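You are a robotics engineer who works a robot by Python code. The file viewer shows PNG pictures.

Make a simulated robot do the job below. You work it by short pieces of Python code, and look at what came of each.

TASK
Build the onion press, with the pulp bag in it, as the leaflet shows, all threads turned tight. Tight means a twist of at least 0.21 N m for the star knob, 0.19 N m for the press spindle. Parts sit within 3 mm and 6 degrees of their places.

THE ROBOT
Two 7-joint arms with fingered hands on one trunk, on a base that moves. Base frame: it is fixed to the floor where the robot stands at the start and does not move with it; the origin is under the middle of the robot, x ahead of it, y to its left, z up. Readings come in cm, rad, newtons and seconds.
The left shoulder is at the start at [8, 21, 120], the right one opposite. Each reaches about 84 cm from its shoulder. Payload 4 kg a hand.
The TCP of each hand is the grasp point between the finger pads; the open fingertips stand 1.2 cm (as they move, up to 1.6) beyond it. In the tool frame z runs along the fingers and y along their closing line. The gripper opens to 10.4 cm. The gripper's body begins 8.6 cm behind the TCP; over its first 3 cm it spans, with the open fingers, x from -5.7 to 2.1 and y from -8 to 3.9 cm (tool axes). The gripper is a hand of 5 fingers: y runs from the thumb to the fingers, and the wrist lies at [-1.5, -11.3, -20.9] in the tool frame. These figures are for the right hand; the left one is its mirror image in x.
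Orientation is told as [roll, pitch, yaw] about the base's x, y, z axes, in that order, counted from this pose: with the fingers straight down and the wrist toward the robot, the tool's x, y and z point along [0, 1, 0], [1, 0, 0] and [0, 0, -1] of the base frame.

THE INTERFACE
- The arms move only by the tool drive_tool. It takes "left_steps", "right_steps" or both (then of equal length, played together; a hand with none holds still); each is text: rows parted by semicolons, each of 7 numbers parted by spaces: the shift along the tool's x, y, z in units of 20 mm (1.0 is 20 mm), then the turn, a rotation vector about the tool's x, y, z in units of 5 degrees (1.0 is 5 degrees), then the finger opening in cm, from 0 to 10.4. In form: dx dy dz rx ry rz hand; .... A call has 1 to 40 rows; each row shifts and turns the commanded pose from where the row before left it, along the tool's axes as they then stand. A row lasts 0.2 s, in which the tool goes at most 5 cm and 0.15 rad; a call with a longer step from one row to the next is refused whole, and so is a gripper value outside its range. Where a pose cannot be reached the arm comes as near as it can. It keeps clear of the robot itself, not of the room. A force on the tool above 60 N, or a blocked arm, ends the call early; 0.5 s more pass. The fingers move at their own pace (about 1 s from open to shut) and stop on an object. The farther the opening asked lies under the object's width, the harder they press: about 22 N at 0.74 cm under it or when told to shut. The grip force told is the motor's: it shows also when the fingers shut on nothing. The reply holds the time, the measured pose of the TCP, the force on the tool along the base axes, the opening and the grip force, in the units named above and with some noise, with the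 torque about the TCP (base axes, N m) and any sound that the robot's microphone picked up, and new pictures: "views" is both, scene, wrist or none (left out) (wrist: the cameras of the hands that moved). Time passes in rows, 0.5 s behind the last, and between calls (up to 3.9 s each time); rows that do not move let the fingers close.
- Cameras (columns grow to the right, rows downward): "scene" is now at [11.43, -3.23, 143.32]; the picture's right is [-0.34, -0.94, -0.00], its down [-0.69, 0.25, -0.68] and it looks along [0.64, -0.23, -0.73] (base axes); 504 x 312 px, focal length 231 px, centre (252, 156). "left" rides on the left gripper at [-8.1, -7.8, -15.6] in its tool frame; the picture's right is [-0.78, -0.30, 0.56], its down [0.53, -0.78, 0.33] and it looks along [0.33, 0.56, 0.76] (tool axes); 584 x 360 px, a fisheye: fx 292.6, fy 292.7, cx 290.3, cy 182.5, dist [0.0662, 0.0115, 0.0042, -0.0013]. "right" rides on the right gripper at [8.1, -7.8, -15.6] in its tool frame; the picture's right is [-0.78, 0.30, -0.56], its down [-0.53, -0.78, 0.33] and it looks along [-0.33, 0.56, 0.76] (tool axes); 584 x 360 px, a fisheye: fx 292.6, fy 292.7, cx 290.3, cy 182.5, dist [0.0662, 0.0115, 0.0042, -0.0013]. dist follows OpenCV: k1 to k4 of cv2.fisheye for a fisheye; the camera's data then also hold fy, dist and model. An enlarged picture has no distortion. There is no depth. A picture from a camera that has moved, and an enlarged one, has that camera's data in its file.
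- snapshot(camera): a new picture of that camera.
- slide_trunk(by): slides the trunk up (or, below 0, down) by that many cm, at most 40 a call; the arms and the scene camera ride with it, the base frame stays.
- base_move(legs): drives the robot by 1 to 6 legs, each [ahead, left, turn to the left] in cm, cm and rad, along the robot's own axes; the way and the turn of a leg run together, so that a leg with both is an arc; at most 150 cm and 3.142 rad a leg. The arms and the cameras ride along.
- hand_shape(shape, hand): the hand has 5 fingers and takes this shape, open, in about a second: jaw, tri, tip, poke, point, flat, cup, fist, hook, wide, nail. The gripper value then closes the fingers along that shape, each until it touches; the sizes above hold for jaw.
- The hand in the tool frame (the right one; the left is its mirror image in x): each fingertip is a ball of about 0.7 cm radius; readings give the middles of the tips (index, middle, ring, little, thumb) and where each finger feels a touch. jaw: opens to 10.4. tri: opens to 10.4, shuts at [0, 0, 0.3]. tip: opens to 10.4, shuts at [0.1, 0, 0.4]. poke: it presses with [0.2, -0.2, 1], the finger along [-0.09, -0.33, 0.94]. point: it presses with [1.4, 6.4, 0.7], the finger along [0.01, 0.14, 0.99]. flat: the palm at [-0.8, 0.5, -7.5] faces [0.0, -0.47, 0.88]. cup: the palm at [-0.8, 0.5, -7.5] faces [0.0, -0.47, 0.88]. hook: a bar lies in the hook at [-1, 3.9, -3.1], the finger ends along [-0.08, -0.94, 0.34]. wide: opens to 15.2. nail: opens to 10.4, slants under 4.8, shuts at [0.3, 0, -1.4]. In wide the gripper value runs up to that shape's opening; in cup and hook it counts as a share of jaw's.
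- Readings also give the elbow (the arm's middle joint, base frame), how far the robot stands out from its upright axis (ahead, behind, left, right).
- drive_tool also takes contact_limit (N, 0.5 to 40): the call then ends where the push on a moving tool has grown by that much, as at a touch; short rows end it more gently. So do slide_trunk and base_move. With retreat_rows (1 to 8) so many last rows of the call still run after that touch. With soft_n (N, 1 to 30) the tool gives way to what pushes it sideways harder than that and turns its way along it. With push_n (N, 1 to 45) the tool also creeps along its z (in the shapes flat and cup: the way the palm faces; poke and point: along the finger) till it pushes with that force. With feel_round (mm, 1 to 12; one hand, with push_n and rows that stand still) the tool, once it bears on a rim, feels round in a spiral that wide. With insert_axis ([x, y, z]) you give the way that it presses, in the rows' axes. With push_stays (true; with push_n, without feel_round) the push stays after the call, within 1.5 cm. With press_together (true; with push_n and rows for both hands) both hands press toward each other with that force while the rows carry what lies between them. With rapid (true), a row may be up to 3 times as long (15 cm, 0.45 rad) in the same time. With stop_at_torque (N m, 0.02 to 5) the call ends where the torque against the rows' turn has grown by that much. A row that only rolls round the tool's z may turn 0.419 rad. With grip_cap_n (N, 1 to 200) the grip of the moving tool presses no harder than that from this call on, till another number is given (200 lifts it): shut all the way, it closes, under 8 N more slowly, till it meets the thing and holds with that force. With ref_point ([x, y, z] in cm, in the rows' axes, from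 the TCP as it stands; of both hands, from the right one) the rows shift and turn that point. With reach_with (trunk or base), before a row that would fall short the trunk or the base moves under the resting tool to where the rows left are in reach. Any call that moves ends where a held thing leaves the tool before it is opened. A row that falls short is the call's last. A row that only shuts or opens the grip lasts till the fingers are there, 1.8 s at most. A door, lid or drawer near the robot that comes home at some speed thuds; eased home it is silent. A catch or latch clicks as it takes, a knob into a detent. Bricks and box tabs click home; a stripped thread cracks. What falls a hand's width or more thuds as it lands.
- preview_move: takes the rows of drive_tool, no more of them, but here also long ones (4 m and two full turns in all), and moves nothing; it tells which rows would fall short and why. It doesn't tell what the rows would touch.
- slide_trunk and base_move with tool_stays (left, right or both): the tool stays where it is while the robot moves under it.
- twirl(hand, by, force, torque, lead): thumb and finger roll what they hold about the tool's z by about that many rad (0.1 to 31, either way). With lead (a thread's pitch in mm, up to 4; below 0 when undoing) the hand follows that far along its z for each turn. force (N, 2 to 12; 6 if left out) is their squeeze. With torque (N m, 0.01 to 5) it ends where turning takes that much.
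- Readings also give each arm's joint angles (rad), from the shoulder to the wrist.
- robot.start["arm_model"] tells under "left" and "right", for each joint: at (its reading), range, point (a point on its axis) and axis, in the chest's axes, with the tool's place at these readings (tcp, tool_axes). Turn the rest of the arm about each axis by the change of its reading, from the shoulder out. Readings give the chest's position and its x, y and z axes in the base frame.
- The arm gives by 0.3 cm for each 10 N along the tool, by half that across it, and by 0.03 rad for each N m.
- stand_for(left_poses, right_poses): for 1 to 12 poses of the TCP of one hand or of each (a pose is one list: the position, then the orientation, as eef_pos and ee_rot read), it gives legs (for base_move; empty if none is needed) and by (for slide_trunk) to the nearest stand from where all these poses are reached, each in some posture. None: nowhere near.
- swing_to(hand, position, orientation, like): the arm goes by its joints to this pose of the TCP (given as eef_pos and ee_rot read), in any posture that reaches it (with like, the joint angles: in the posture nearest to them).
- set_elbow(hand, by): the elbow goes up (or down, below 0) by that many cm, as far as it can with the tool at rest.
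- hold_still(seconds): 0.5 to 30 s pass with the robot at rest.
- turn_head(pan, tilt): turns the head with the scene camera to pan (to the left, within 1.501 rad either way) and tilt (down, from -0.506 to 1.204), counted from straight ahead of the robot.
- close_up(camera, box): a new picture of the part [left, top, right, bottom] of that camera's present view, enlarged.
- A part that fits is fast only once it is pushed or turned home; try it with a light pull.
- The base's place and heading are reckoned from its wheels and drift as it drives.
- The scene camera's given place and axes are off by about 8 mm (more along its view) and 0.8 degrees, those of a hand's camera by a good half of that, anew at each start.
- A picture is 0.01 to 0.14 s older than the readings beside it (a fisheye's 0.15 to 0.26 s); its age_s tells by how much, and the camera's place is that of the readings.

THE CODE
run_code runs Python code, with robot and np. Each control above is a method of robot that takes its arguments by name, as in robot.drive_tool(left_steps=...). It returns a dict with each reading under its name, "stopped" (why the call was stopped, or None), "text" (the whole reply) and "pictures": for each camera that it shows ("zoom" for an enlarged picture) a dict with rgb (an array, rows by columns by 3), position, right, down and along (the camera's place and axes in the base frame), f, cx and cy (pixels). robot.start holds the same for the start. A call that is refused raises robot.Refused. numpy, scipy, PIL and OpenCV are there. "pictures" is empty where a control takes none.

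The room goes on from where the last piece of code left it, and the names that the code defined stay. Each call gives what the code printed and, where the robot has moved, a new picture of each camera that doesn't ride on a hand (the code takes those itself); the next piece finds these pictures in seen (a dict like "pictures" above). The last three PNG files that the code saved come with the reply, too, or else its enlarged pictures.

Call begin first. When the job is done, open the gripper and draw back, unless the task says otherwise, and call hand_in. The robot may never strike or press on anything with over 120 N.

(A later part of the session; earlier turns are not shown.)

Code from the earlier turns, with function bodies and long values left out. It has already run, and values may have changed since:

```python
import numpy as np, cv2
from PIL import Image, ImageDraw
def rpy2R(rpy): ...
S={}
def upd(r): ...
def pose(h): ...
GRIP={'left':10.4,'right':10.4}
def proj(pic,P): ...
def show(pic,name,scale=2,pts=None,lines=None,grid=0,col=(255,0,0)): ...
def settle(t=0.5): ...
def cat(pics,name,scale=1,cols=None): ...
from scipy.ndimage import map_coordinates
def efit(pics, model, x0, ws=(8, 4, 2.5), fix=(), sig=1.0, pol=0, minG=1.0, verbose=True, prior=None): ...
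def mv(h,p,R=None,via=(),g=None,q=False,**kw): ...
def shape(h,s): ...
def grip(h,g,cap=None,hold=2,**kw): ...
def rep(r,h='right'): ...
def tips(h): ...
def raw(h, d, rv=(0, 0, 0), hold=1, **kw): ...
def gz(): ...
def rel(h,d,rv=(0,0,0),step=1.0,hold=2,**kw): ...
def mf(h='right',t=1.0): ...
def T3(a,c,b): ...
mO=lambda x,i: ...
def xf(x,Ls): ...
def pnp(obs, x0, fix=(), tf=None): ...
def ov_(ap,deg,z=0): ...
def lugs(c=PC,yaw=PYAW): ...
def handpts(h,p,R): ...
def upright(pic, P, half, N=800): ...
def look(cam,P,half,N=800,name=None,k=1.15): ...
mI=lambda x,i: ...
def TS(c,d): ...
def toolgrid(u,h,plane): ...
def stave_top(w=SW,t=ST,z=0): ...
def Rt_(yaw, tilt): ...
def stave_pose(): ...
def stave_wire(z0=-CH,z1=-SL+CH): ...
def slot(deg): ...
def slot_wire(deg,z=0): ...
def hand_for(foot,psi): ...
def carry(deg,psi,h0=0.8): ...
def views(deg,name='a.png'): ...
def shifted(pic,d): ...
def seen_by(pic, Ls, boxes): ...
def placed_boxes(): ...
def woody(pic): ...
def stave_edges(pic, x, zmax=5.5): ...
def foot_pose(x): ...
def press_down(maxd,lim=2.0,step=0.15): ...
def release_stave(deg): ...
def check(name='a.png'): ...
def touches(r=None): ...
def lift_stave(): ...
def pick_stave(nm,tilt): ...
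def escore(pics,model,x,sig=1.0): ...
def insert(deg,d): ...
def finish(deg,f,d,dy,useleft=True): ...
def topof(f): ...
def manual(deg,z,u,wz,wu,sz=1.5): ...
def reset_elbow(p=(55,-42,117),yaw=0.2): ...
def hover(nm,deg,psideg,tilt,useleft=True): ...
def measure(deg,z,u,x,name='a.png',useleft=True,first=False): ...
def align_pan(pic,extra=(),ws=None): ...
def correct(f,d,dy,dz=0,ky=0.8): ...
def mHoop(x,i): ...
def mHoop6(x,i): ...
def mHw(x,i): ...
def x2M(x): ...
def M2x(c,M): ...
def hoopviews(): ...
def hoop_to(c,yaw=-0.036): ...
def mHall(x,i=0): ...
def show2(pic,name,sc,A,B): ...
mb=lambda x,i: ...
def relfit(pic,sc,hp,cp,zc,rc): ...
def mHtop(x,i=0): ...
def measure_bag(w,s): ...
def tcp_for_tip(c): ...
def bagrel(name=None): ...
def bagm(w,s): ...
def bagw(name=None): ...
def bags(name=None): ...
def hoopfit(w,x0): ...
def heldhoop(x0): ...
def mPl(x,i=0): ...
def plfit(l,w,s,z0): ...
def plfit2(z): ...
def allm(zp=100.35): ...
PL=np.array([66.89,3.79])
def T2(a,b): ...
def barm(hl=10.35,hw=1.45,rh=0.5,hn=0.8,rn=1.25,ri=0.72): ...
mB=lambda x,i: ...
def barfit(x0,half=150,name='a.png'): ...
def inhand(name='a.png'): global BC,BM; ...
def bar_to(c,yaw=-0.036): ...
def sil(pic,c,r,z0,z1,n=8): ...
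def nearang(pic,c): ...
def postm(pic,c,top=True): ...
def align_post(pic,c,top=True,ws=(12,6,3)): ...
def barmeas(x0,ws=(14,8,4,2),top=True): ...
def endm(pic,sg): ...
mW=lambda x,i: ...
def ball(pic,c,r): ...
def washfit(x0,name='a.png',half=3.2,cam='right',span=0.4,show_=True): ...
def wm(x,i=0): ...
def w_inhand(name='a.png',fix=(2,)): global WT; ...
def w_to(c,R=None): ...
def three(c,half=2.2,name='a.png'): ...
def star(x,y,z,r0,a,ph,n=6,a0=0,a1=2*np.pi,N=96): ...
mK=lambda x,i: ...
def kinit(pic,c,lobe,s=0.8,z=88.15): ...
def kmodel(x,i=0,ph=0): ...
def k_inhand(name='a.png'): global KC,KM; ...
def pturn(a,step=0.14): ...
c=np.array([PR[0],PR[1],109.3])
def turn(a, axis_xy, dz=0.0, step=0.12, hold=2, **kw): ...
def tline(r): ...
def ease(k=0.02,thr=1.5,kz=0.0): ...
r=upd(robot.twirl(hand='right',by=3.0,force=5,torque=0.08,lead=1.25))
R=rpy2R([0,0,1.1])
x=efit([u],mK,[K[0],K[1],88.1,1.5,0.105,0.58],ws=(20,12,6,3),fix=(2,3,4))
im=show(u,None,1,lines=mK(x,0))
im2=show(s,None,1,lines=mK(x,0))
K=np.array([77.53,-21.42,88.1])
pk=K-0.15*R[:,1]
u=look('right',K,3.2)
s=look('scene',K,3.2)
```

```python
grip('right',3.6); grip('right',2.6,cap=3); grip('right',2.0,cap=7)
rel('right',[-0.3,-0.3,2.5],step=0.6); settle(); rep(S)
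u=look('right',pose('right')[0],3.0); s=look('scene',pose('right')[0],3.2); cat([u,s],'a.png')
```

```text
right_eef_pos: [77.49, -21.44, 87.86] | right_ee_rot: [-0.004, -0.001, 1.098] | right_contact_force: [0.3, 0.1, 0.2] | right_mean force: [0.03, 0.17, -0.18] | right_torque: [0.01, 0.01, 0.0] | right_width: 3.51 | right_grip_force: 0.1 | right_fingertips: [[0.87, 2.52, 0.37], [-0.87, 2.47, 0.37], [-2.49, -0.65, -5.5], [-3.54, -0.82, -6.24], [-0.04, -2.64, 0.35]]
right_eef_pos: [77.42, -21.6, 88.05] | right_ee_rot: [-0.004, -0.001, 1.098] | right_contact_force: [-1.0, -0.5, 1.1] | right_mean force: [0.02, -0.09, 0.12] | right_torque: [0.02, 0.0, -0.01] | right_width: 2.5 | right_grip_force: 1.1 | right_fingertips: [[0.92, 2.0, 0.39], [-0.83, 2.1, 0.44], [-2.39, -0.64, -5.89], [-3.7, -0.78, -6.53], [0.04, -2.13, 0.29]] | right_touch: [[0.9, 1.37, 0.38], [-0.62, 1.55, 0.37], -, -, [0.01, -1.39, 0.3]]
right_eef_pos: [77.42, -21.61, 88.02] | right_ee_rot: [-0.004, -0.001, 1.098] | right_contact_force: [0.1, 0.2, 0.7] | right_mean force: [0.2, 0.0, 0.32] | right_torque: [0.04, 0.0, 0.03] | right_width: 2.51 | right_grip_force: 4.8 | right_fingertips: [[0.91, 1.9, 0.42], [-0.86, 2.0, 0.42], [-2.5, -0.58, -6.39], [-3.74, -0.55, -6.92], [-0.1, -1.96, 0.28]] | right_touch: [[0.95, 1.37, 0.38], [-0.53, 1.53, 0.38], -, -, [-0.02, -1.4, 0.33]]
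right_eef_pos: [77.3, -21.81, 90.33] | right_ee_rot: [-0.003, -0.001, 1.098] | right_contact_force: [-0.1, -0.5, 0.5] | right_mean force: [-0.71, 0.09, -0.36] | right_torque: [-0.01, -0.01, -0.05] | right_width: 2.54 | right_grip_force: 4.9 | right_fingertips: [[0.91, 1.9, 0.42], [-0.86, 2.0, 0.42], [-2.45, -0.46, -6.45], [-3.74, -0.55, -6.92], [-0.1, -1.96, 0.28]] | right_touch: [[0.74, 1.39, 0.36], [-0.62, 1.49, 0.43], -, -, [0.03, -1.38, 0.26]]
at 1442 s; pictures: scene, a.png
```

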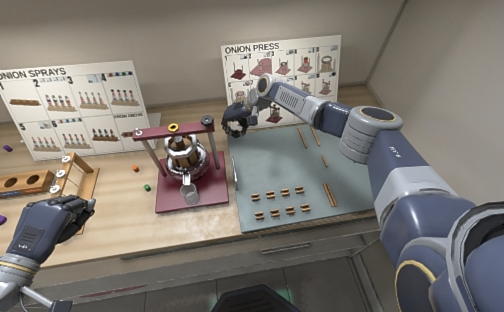

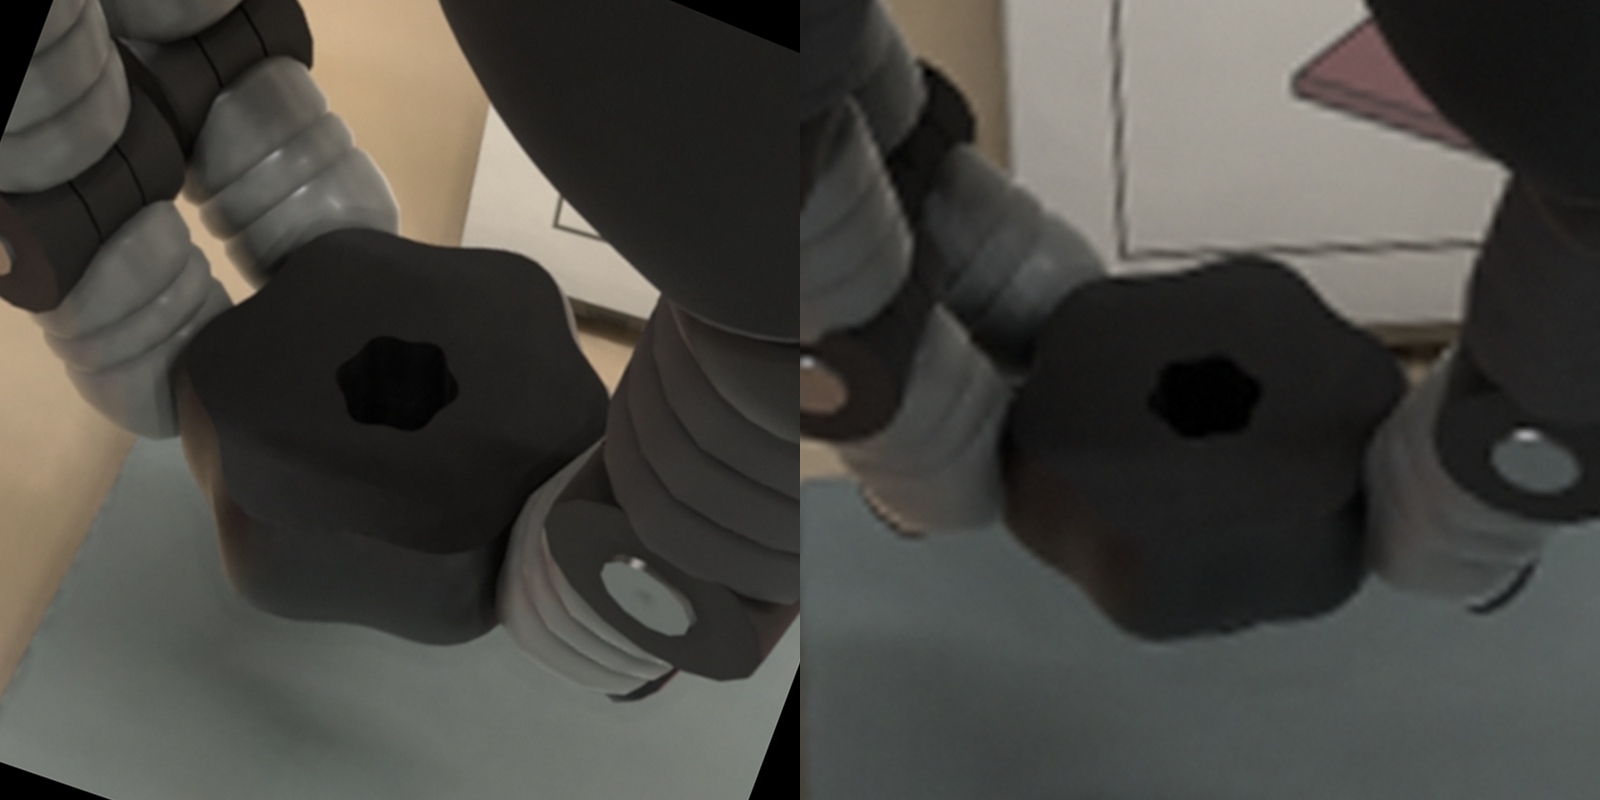

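```python
grip('right',1.8,cap=7)
mv('right',[69,-26,115],1.1,via=[([73,-25,100],1.1)],step=2.5)
mv('right',[PL[0]-0.05,PL[1]-0.12,114.5],1.1,via=[([64,-10,115],1.1)],step=2.5)
mv('right',[PL[0]-0.05,PL[1]-0.12,112.2],1.1,step=0.8)
settle(); print(pose('right')[0])
c=np.array([PL[0],PL[1],110.0]); l,w,s=three(c,2.2)
```

```text
right_eef_pos: [77.3, -21.8, 90.33] | right_ee_rot: [-0.003, -0.001, 1.098] | right_contact_force: [-0.2, -0.7, 0.3] | right_mean force: [0.1, 0.2, 0.0] | right_torque: [-0.03, -0.02, 0.0] | right_width: 2.54 | right_grip_force: 4.2 | right_fingertips: [[0.91, 1.9, 0.42], [-0.86, 2.0, 0.42], [-2.45, -0.46, -6.45], [-3.74, -0.55, -6.92], [-0.1, -1.96, 0.28]] | right_touch: [[0.75, 1.4, 0.43], [-0.7, 1.43, 0.37], -, -, [-0.05, -1.37, 0.29]]
right at [68.94, -25.91, 115.05] [0.003, 0.0, 1.095] err [-0.06  0.09  0.05] elbow [42.16, -55.92, 131.9] q [0.663, 1.644, -1.443, 1.288, 1.909, -1.138, -0.511] w 2.32 gf 5.1
right at [66.97, 3.67, 114.48] [-0.005, -0.001, 1.095] err [ 0.13  0.   -0.02] elbow [49.69, -34.12, 133.87] q [-0.124, 1.707, -1.599, 0.925, 1.724, -0.983, -0.056] w 2.59 gf 5.0
right at [66.88, 3.79, 112.13] [-0.002, -0.004, 1.097] err [ 0.04  0.12 -0.07] elbow [49.74, -34.3, 132.69] q [-0.117, 1.66, -1.607, 0.941, 1.691, -0.941, -0.047] w 2.5 gf 4.6
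[ 66.88   3.78 112.12]
at 1454 s; pictures: scene, a.png
```

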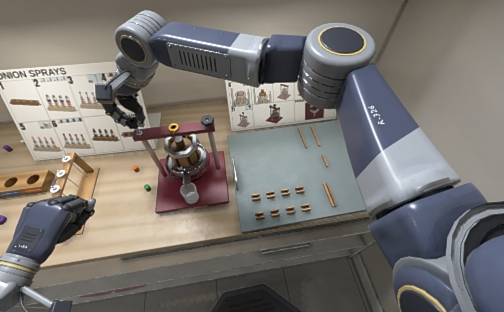

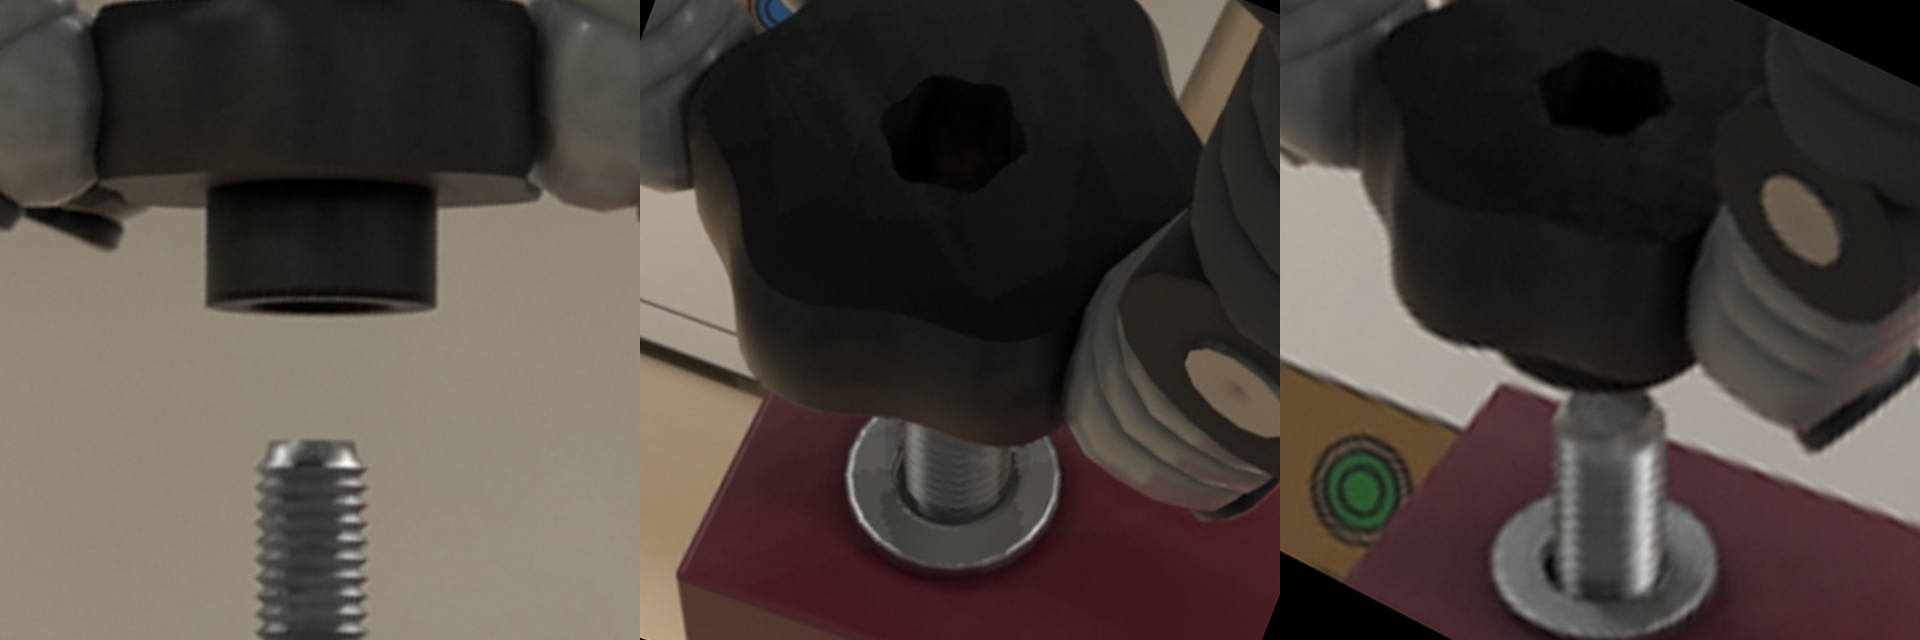

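```python
raw('right',[0.07,0.03,-0.6]); settle(); print(pose('right')[0])
l,w,s=three(c,2.2,'a.png')
r,d,F=press_down(0.8,2.5,0.1); print(pose('right')[0]); rep(r)
l,w,s=three(c,2.2,'b.png')
```

```text
[ 66.93   3.85 111.62]
went 0.74 stopped F [ 1.79  0.45 -0.17]
[ 66.75   3.69 110.88]
right_eef_pos: [66.77, 3.7, 110.85] | right_ee_rot: [-0.002, -0.004, 1.097] | right_contact_force: [1.5, 0.4, 0.1] | right_torque: [0.02, -0.03, 0.0] | right_width: 2.58 | right_grip_force: 5.8 | right_fingertips: [[0.87, 1.99, 0.43], [-0.94, 2.07, 0.43], [-2.49, -0.36, -6.44], [-3.63, -0.56, -6.97], [0.09, -1.96, 0.24]] | right_touch: [[0.75, 1.57, 0.4], [-0.62, 1.61, 0.42], -, -, [0.03, -1.2, 0.35]] | stopped in row 8 (right hand): the force on the tool changed by as much as was asked; the commanded pose now lies on the row's line, as far along as the tool got
at 1459 s; pictures: scene, a.png, b.png
```

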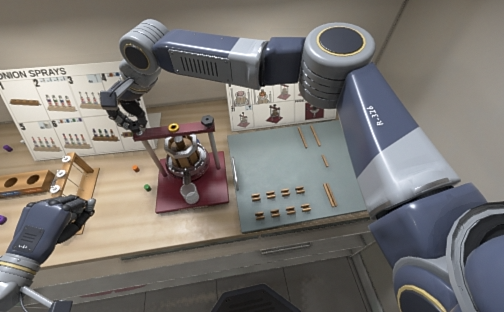

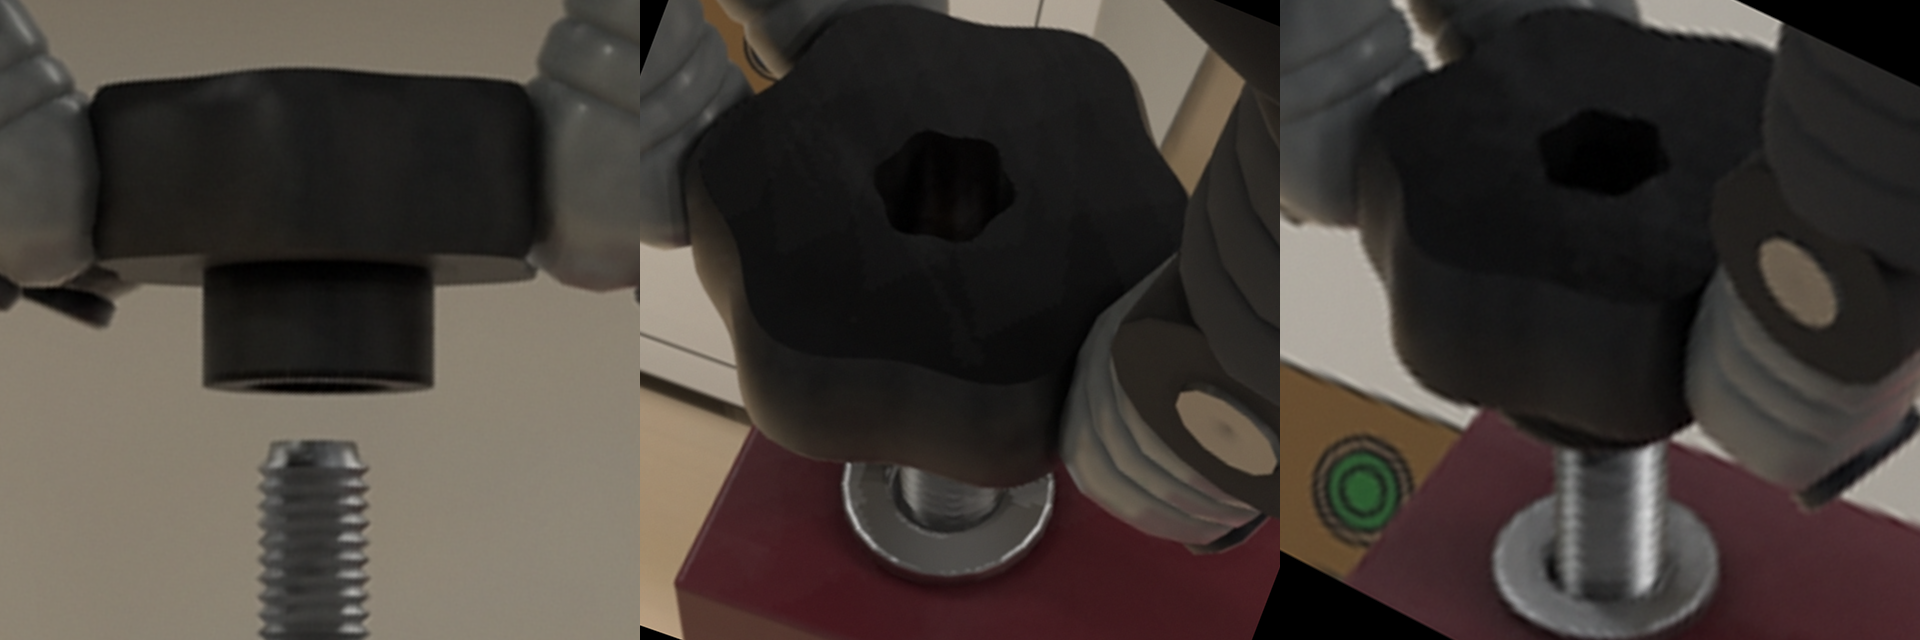

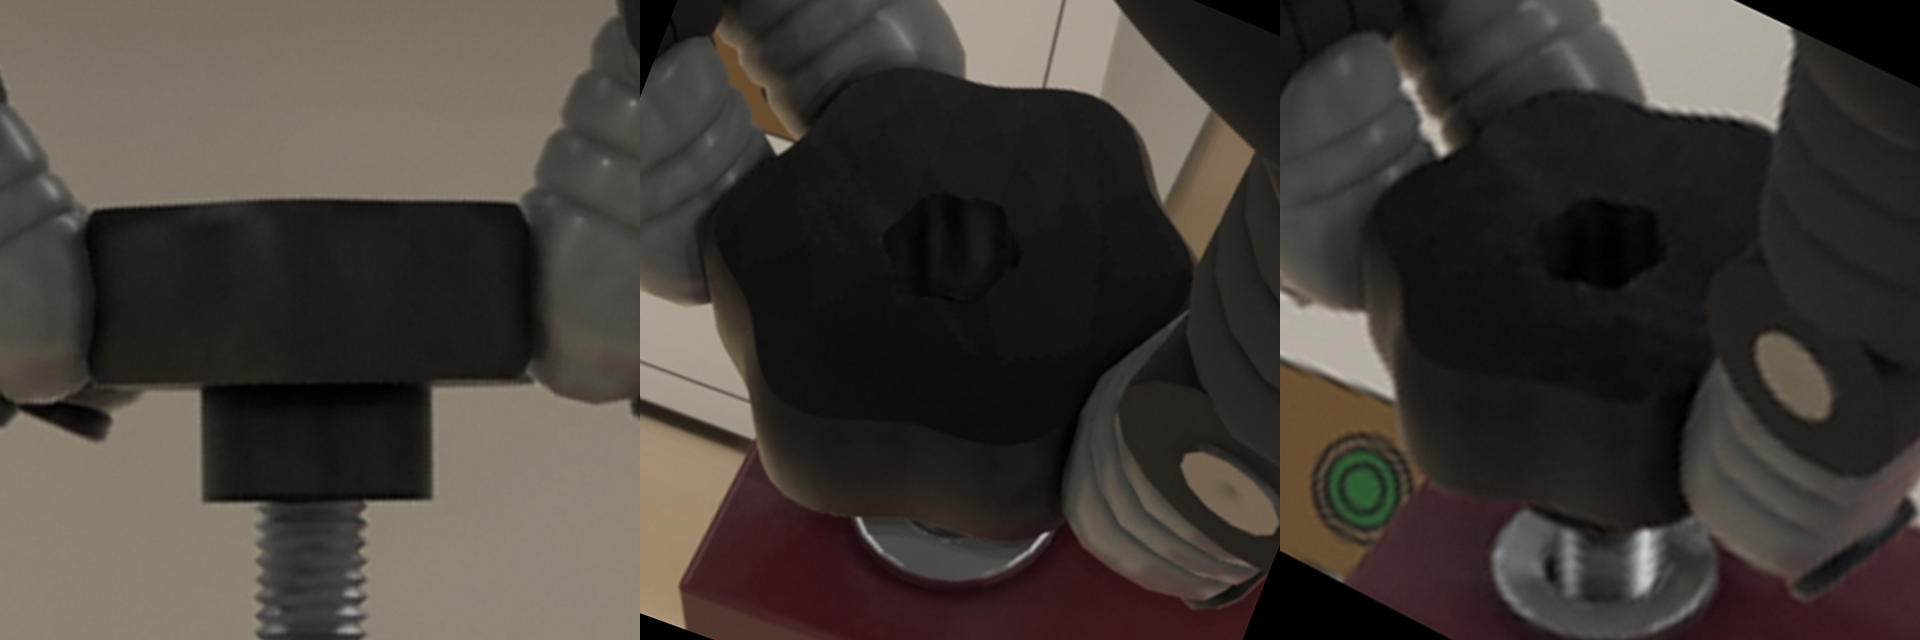

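```python
raw('right',[0.12,0.05,0]); print(mf(t=0.5),pose('right')[0])
for k in range(4):
    r,d,F=press_down(max(0.15,pose('right')[0][2]-110.05),2.8,0.08); print(pose('right')[0])
    if F[2]>1.0 or pose('right')[0][2]<110.2: break
    if np.linalg.norm(F[:2])>0.8: raw('right',[F[0]*0.04,F[1]*0.04,0])
c=np.array([PL[0],PL[1],109.3]); l,w,s=three(c,2.2,'b.png')
```

```text
[0.87 0.34 0.02] [ 66.79   3.71 110.88]
went 0.64 stopped F [ 2.84  1.28 -1.22]
[ 67.04   3.75 110.24]
went 0.04 free F [ 1.01 -1.14  1.52]
[ 67.08   3.76 110.16]
at 1465 s; pictures: scene, b.png
```

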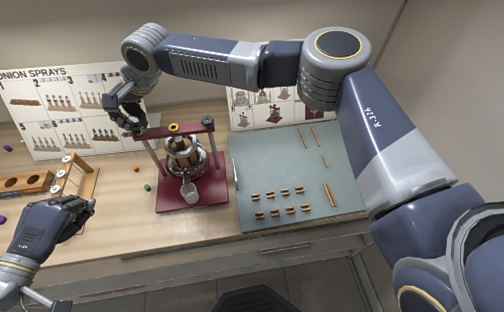

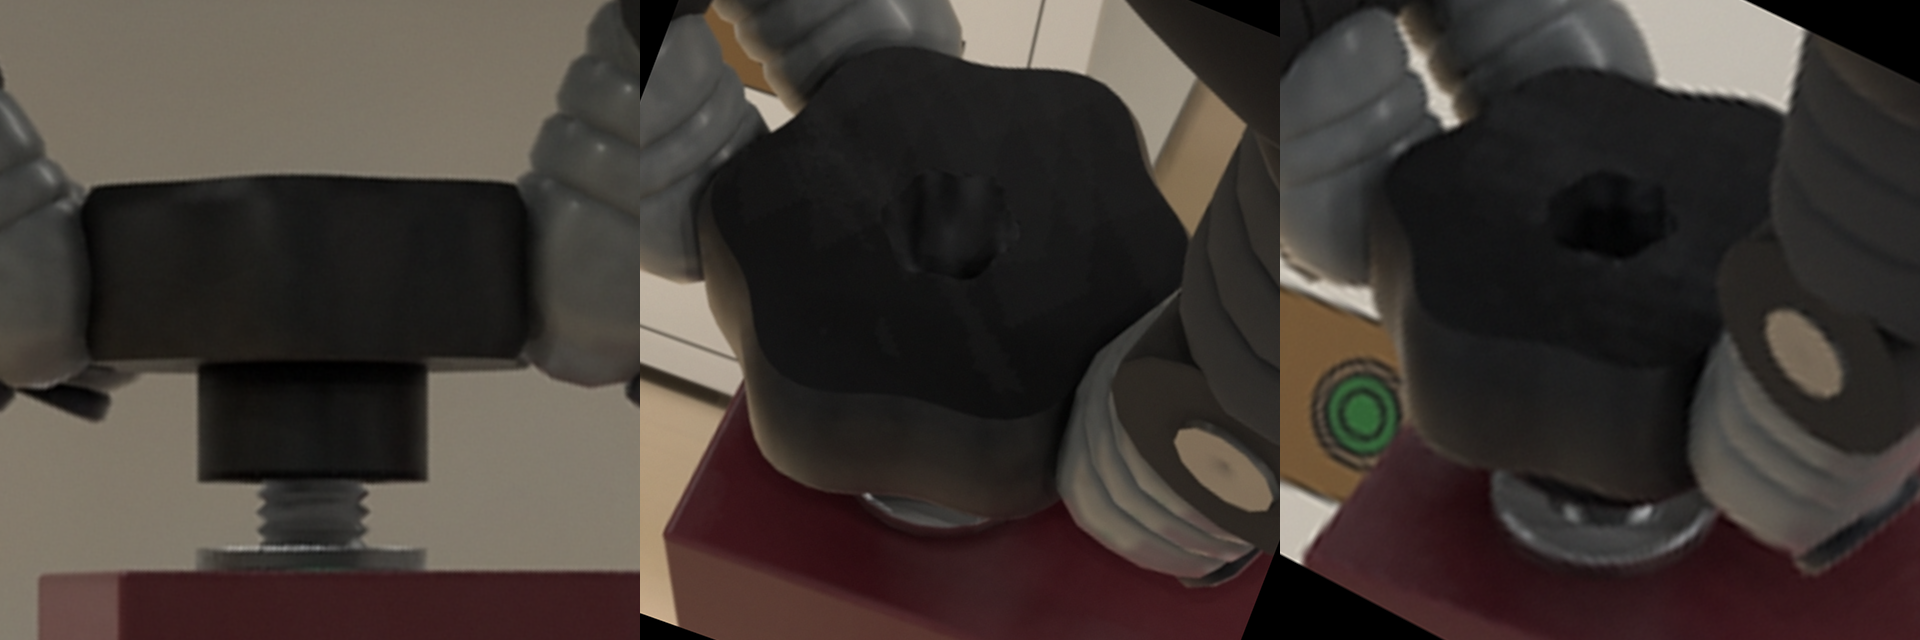

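```python
p,R=pose('right'); AX=(p+R@np.array([0.0,0.05,0]))[:2]
for k in range(3):
    F,d=ease(); AX=AX+d[:2]*(np.linalg.norm(F[:2])>1.5)
    r=turn(0.4,AX,dz=-0.01,stop_at_torque=0.12); tline(r)
    if r['stopped']: break
print(AX,S['right_elbow'],S['right_joint angles'])
l,w,s=three(c,2.2,'b.png')
```

```text
pos [67.04, 3.73, 110.16] rot [-0.002, -0.007, 0.697] F [0.39, -1.68, 1.3] T [0.01, 0.0, 0.05] w 2.27 gf 6.8 | None []
pos [66.97, 3.79, 110.21] rot [-0.001, -0.004, 0.296] F [-0.78, -2.96, 2.1] T [-0.01, 0.05, 0.05] w 2.32 gf 7.0 | None []
pos [66.89, 3.76, 110.19] rot [-0.002, -0.006, -0.106] F [-1.7, -3.04, 2.93] T [-0.01, 0.03, 0.03] w 2.28 gf 7.1 | None []
[67.081  3.755] [46.64, -24.94, 136.69] [-0.447, 1.778, -1.983, 0.859, 1.344, -1.299, 1.48]
at 1471 s; pictures: scene, b.png
```

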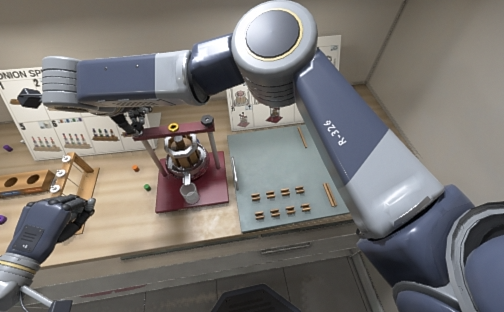

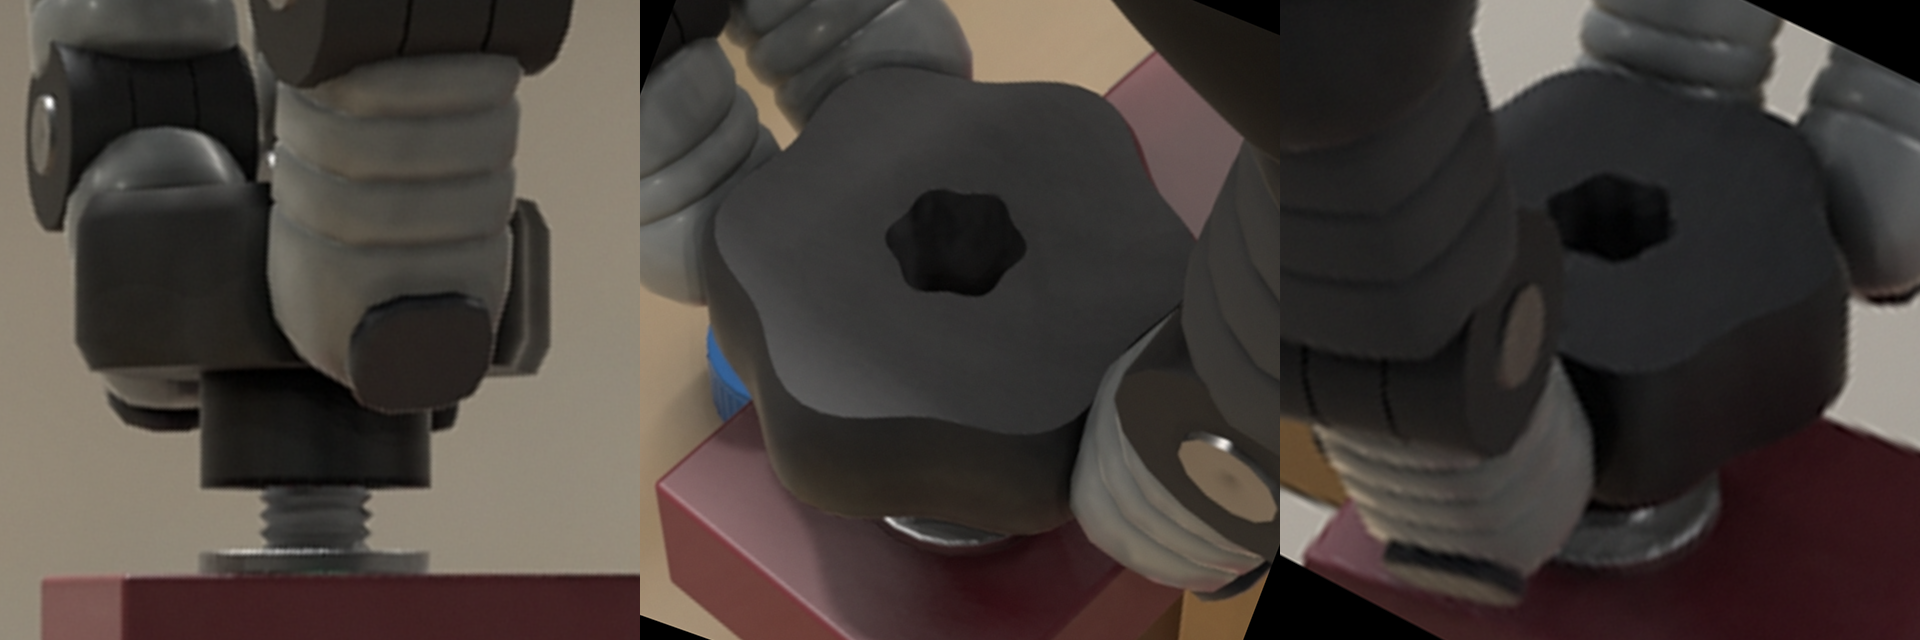

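```python
grip('right',4.8,cap=200)
mv('right',[PL[0],PL[1],110.2],0.8,step=0.5)
shape('right','tip'); grip('right',4.2)
mv('right',[PL[0]+0.05,PL[1],110.0],0.8,step=0.5)
r=upd(robot.twirl(hand='right',by=10.0,force=4,torque=0.08,lead=1.25)); rep(r); GRIP['right']=r['right_width']
l,w,s=three(c,2.6,'b.png')
```

```text
right_eef_pos: [66.96, 3.78, 110.02] | right_ee_rot: [-0.001, -0.005, -0.103] | right_contact_force: [0.1, -0.3, 1.1] | right_mean force: [-0.33, -0.59, 0.49] | right_torque: [-0.02, 0.03, -0.03] | right_width: 4.71 | right_grip_force: 0.1 | right_fingertips: [[0.86, 3.03, 0.37], [-0.87, 3.09, 0.49], [-2.49, -0.74, -5.49], [-3.7, -0.83, -6.25], [0.03, -3.2, 0.32]]
right at [66.99, 3.8, 110.28] [0.004, -0.002, 0.796] err [0.1  0.01 0.08] elbow [49.23, -33.52, 134.81] q [-0.147, 1.726, -1.792, 1.033, 1.538, -0.862, 0.471] w 4.7 gf 0.1
right_eef_pos: [66.79, 3.83, 110.13] | right_ee_rot: [0.004, -0.002, 0.796] | right_contact_force: [0.5, -0.5, -0.2] | right_mean force: [-0.04, -0.21, -0.07] | right_torque: [0.01, 0.02, 0.0] | right_width: 4.12 | right_grip_force: 0.1 | right_fingertips: [[-0.03, 2.67, 0.41], [-0.86, -0.42, -4.71], [-2.49, -0.74, -5.49], [-3.67, -0.83, -6.22], [0.01, -2.89, 0.28]]
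right at [66.9, 3.77, 110.05] [0.001, 0.0, 0.804] err [-0.04 -0.02  0.05] elbow [49.29, -33.33, 134.53] q [-0.145, 1.721, -1.784, 1.026, 1.545, -0.867, 0.45] w 4.11 gf 0.0
right_eef_pos: [66.92, 3.81, 109.88] | right_ee_rot: [0.001, 0.001, 0.804] | right_contact_force: [-0.5, -0.8, 0.2] | right_mean force: [0.62, 0.73, 0.03] | right_torque: [0.01, 0.0, 0.02] | right_width: 3.14 | right_grip_force: 0.0 | right_fingertips: [[0.92, 2.29, 0.42], [-0.84, -0.26, -4.63], [-2.56, -0.62, -5.32], [-3.62, -0.79, -6.1], [-1.0, -2.22, 0.31]] | fingers rolled: 10.001 | strokes: 16
at 1515 s; pictures: scene, b.png
```

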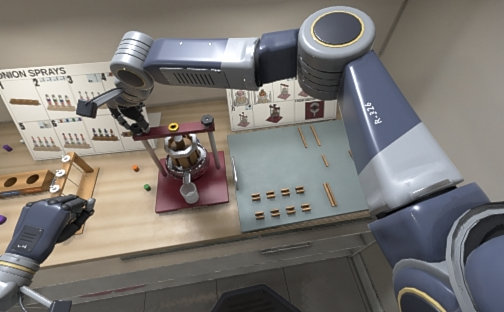

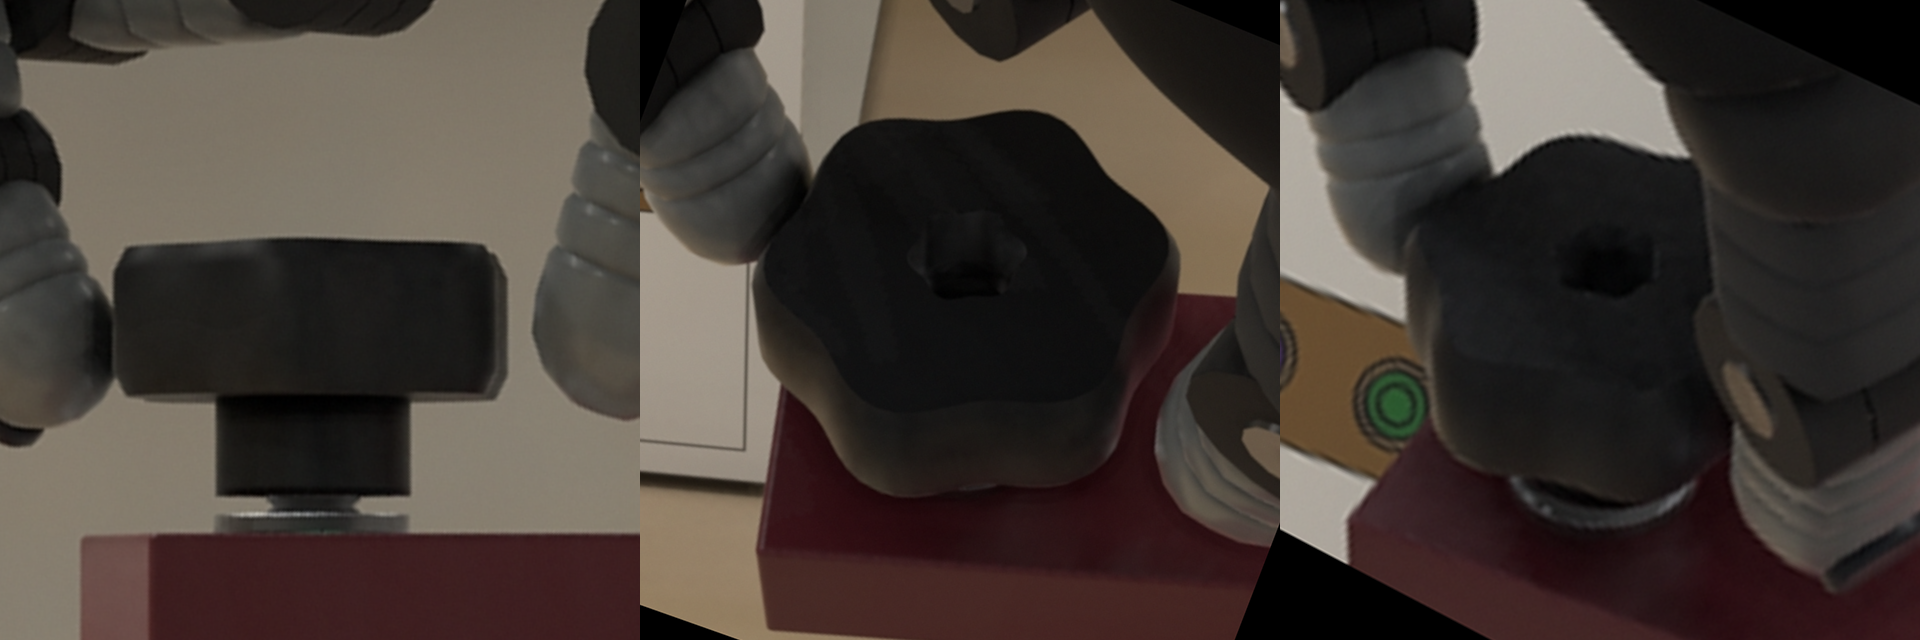

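```python
r=upd(robot.twirl(hand='right',by=9.0,force=5,torque=0.08,lead=1.25)); rep(r); GRIP['right']=r['right_width']
l,w,s=three(c,2.6,'b.png')
```

```text
right_eef_pos: [66.92, 3.84, 109.67] | right_ee_rot: [-0.003, -0.004, 0.798] | right_contact_force: [0.7, -0.9, -0.1] | right_mean force: [-0.35, -0.39, -0.17] | right_torque: [-0.02, 0.02, 0.0] | right_width: 3.58 | right_grip_force: 0.1 | right_fingertips: [[-0.17, 2.61, 0.4], [-0.93, -0.26, -4.5], [-2.46, -0.72, -5.28], [-3.59, -0.68, -6.04], [0.12, -2.53, 0.33]] | fingers rolled: 6.562 | strokes: 9 | stopped: the twist at the wrist rose to the torque asked for
at 1536 s; pictures: scene, b.png
```

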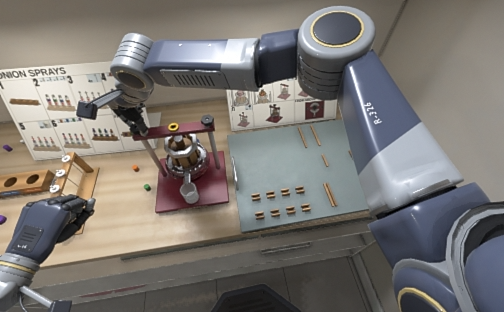

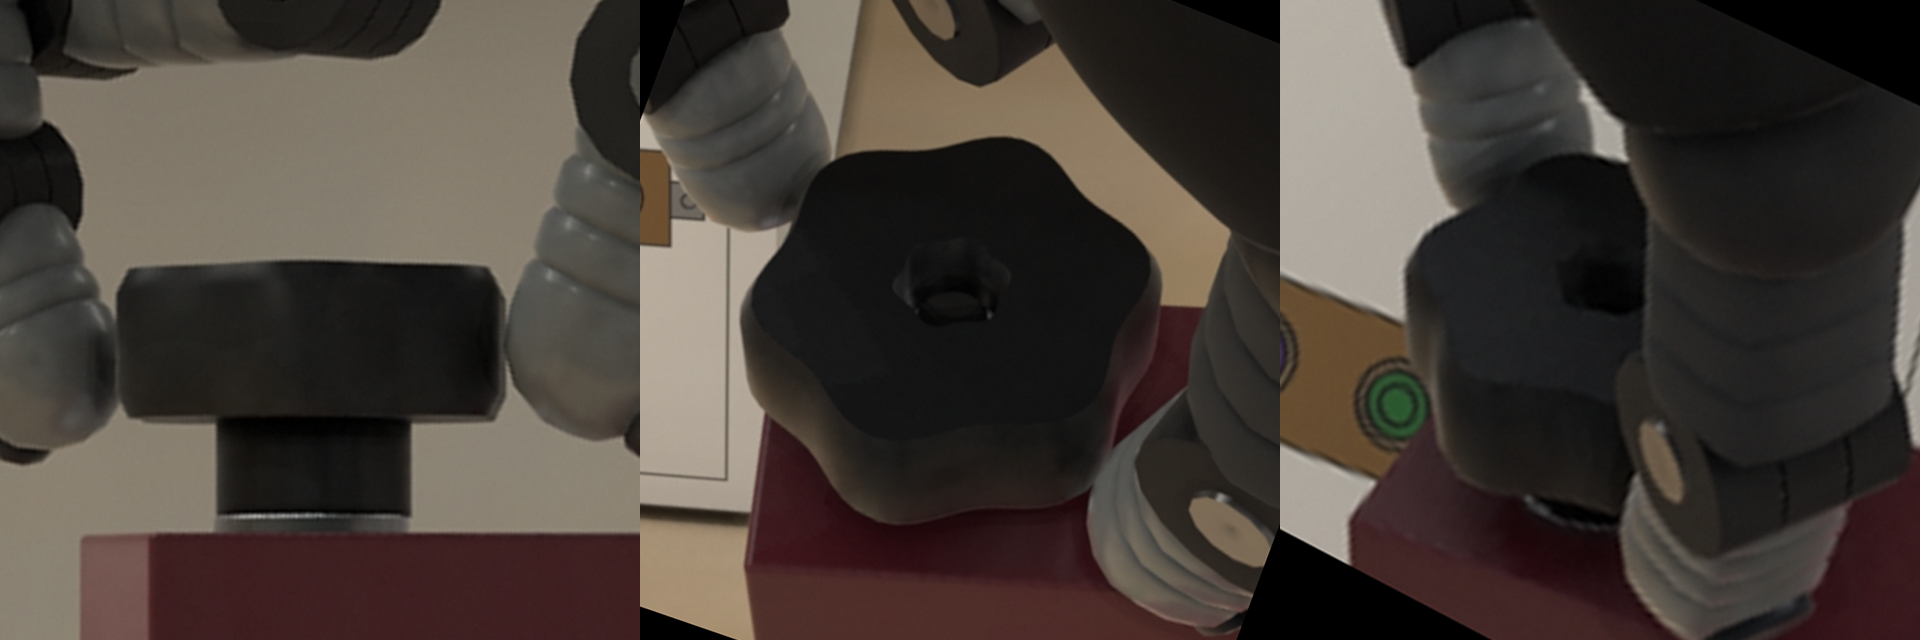

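```python
grip('right',5.0,cap=200); shape('right','tri'); grip('right',4.4); settle()
def knobfit(P,z=109.72,name='a.png'):
    u=look('right',[P[0],P[1],z],2.6); best=None
    g=cv2.GaussianBlur(u['rgb'].astype(np.float32).mean(2),(0,0),1.5); gx=cv2.Sobel(g,cv2.CV_32F,1,0); gy=cv2.Sobel(g,cv2.CV_32F,0,1); G=np.hypot(gx,gy)
    for ph in np.arange(0,np.pi/3,0.13):
        x=efit([u],mK,[P[0],P[1],z,1.5,0.105,ph],ws=(20,12,6,3),fix=(2,3,4),verbose=False)
        uv=proj(u,mK(x,0)[0]); sc=np.mean(np.sqrt(map_coordinates(G,[uv[:,1]-.5,uv[:,0]-.5],order=1)))
        if best is None or sc>best[0]: best=(sc,x)
    x=best[1]; x[5]%=np.pi/3; print(best); show(u,name,1,lines=mK(x,0)); return x
xk=knobfit(PL)
```

```text
right_eef_pos: [66.91, 3.84, 109.66] | right_ee_rot: [-0.003, -0.004, 0.798] | right_contact_force: [0.3, -0.8, 0.8] | right_mean force: [-0.16, 0.22, 0.18] | right_torque: [0.01, -0.03, -0.03] | right_width: 4.73 | right_grip_force: 0.0 | right_fingertips: [[-0.05, 3.22, 0.43], [-0.93, -0.37, -4.71], [-2.51, -0.71, -5.53], [-3.58, -0.82, -6.1], [0.08, -3.26, 0.32]]
right_eef_pos: [66.91, 3.84, 109.67] | right_ee_rot: [-0.003, -0.004, 0.798] | right_contact_force: [0.4, -0.7, -0.7] | right_mean force: [0.02, 0.09, 0.16] | right_torque: [0.01, 0.04, -0.01] | right_width: 4.38 | right_grip_force: 0.1 | right_fingertips: [[0.88, 2.88, 0.36], [-0.82, 2.9, 0.47], [-2.47, -0.74, -5.69], [-3.58, -0.77, -6.21], [0.09, -2.9, 0.39]]
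(np.float32(7.0446525), array([ 66.965,   3.844, 109.72 ,   1.5  ,   0.105,   0.706]))
at 1541 s; pictures: scene, a.png
```

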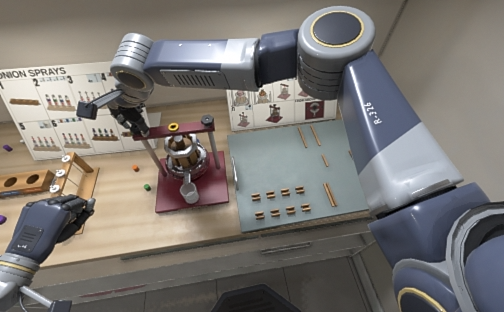

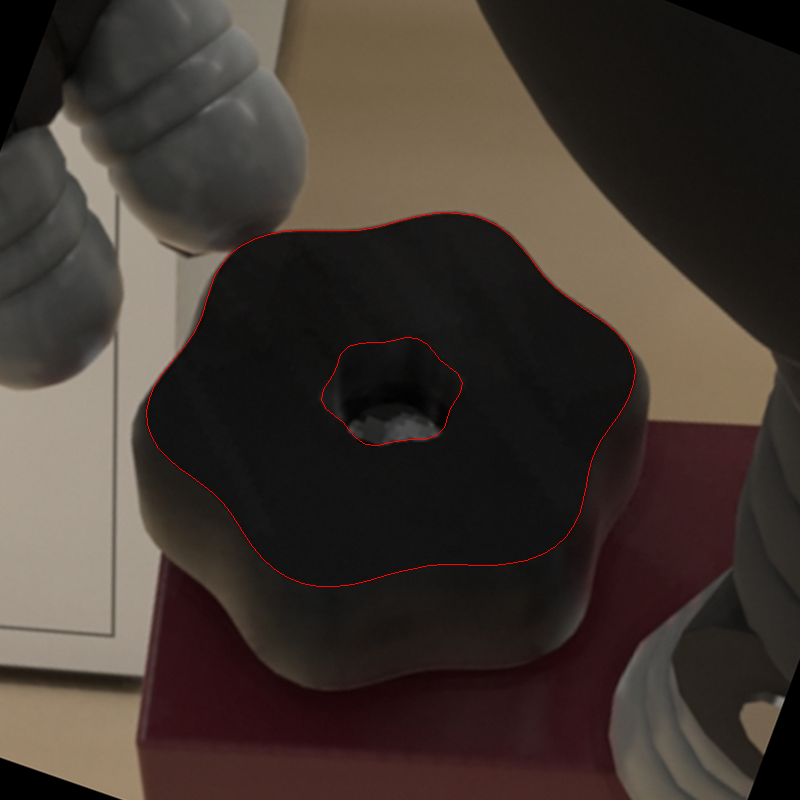

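```python
def mT(n=5):
    Ts=[];Fs=[]
    for i in range(n):
        r=upd(robot.hold_still(seconds=0.5)); Ts.append(r['right_torque']); Fs.append(r['right_mean force'])
    return np.mean(Ts,0),np.mean(Fs,0)
R=rpy2R([0,0,1.0]); pk=np.array([xk[0],xk[1],109.55])-0.08*R[:,1]
mv('right',pk,1.0,step=0.3,contact_limit=3)
T0,F0=mT(6); print('zero',T0,F0)
grip('right',3.4); grip('right',2.4,cap=4); print(mT(1))
grip('right',1.0,cap=12); F,d=ease(); print(F)
grip('right',0.0,cap=25); F,d=ease(); print(F); print(mT(3)); 
l,w,s=three(c,2.6,'b.png')
```

```text
right at [66.92, 3.59, 109.59] [-0.005, -0.006, 1.0] err [-0.002 -0.187  0.04 ] elbow [49.71, -34.13, 133.16] q [-0.117, 1.672, -1.721, 0.986, 1.662, -0.853, 0.119] w 4.36 gf 0.1
zero [ 0.    -0.012  0.   ] [-0.037 -0.152  0.107]
right_eef_pos: [66.91, 3.62, 109.61] | right_ee_rot: [-0.003, -0.006, 1.0] | right_contact_force: [-0.5, 0.3, 0.3] | right_mean force: [0.31, -0.14, -0.18] | right_torque: [0.02, -0.02, 0.01] | right_width: 3.12 | right_grip_force: 0.2 | right_fingertips: [[0.85, 2.37, 0.44], [-0.89, 2.44, 0.42], [-2.47, -0.74, -5.69], [-3.69, -0.75, -6.13], [-0.04, -2.41, 0.27]]
right_eef_pos: [66.92, 3.61, 109.59] | right_ee_rot: [-0.003, -0.006, 1.0] | right_contact_force: [-0.6, -0.2, 0.4] | right_mean force: [0.18, -0.06, -0.17] | right_torque: [-0.03, -0.01, 0.01] | right_width: 2.78 | right_grip_force: 4.9 | right_fingertips: [[0.89, 2.11, 0.32], [-0.91, 2.12, 0.29], [-2.45, -0.83, -6.13], [-3.61, -0.7, -6.75], [0.06, -1.93, 0.26]] | right_touch: [[0.76, 1.49, 0.31], [-0.36, 1.68, 0.29], -, -, [0.1, -1.24, 0.29]]
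(array([-0.01, -0.04,  0.01]), array([0.51, 0.19, 0.11]))
right_eef_pos: [66.95, 3.59, 109.62] | right_ee_rot: [0.0, -0.007, 1.0] | right_contact_force: [0.0, -0.5, 0.0] | right_mean force: [0.12, -0.4, 0.22] | right_torque: [0.01, -0.01, 0.0] | right_width: 2.28 | right_grip_force: 12.7 | right_fingertips: [[0.9, 2.03, 0.37], [-0.85, 1.94, 0.41], [-2.49, -0.45, -6.48], [-3.75, -0.59, -6.98], [0.06, -1.72, 0.25]] | right_touch: [[0.82, 1.54, 0.45], [-0.5, 1.53, 0.41], -, -, [0.15, -1.35, 0.27]]
[ 0.96 -0.54  0.32]
right_eef_pos: [66.97, 3.59, 109.6] | right_ee_rot: [0.0, -0.007, 1.0] | right_contact_force: [0.8, -0.2, 0.4] | right_mean force: [0.94, -0.25, 0.07] | right_torque: [-0.01, -0.02, -0.07] | right_width: 2.18 | right_grip_force: 21.9 | right_fingertips: [[0.91, 1.89, 0.41], [-0.91, 1.8, 0.31], [-2.49, -0.45, -6.48], [-3.75, -0.59, -6.98], [0.0, -1.69, 0.33]] | right_touch: [[0.83, 1.51, 0.34], [-0.58, 1.47, 0.34], -, -, [0.11, -1.32, 0.3]]
[ 1.84 -0.57  0.13]
(array([ 0.   , -0.01 , -0.053]), array([ 1.947, -0.627,  0.2  ]))
at 1553 s; pictures: scene, b.png
```

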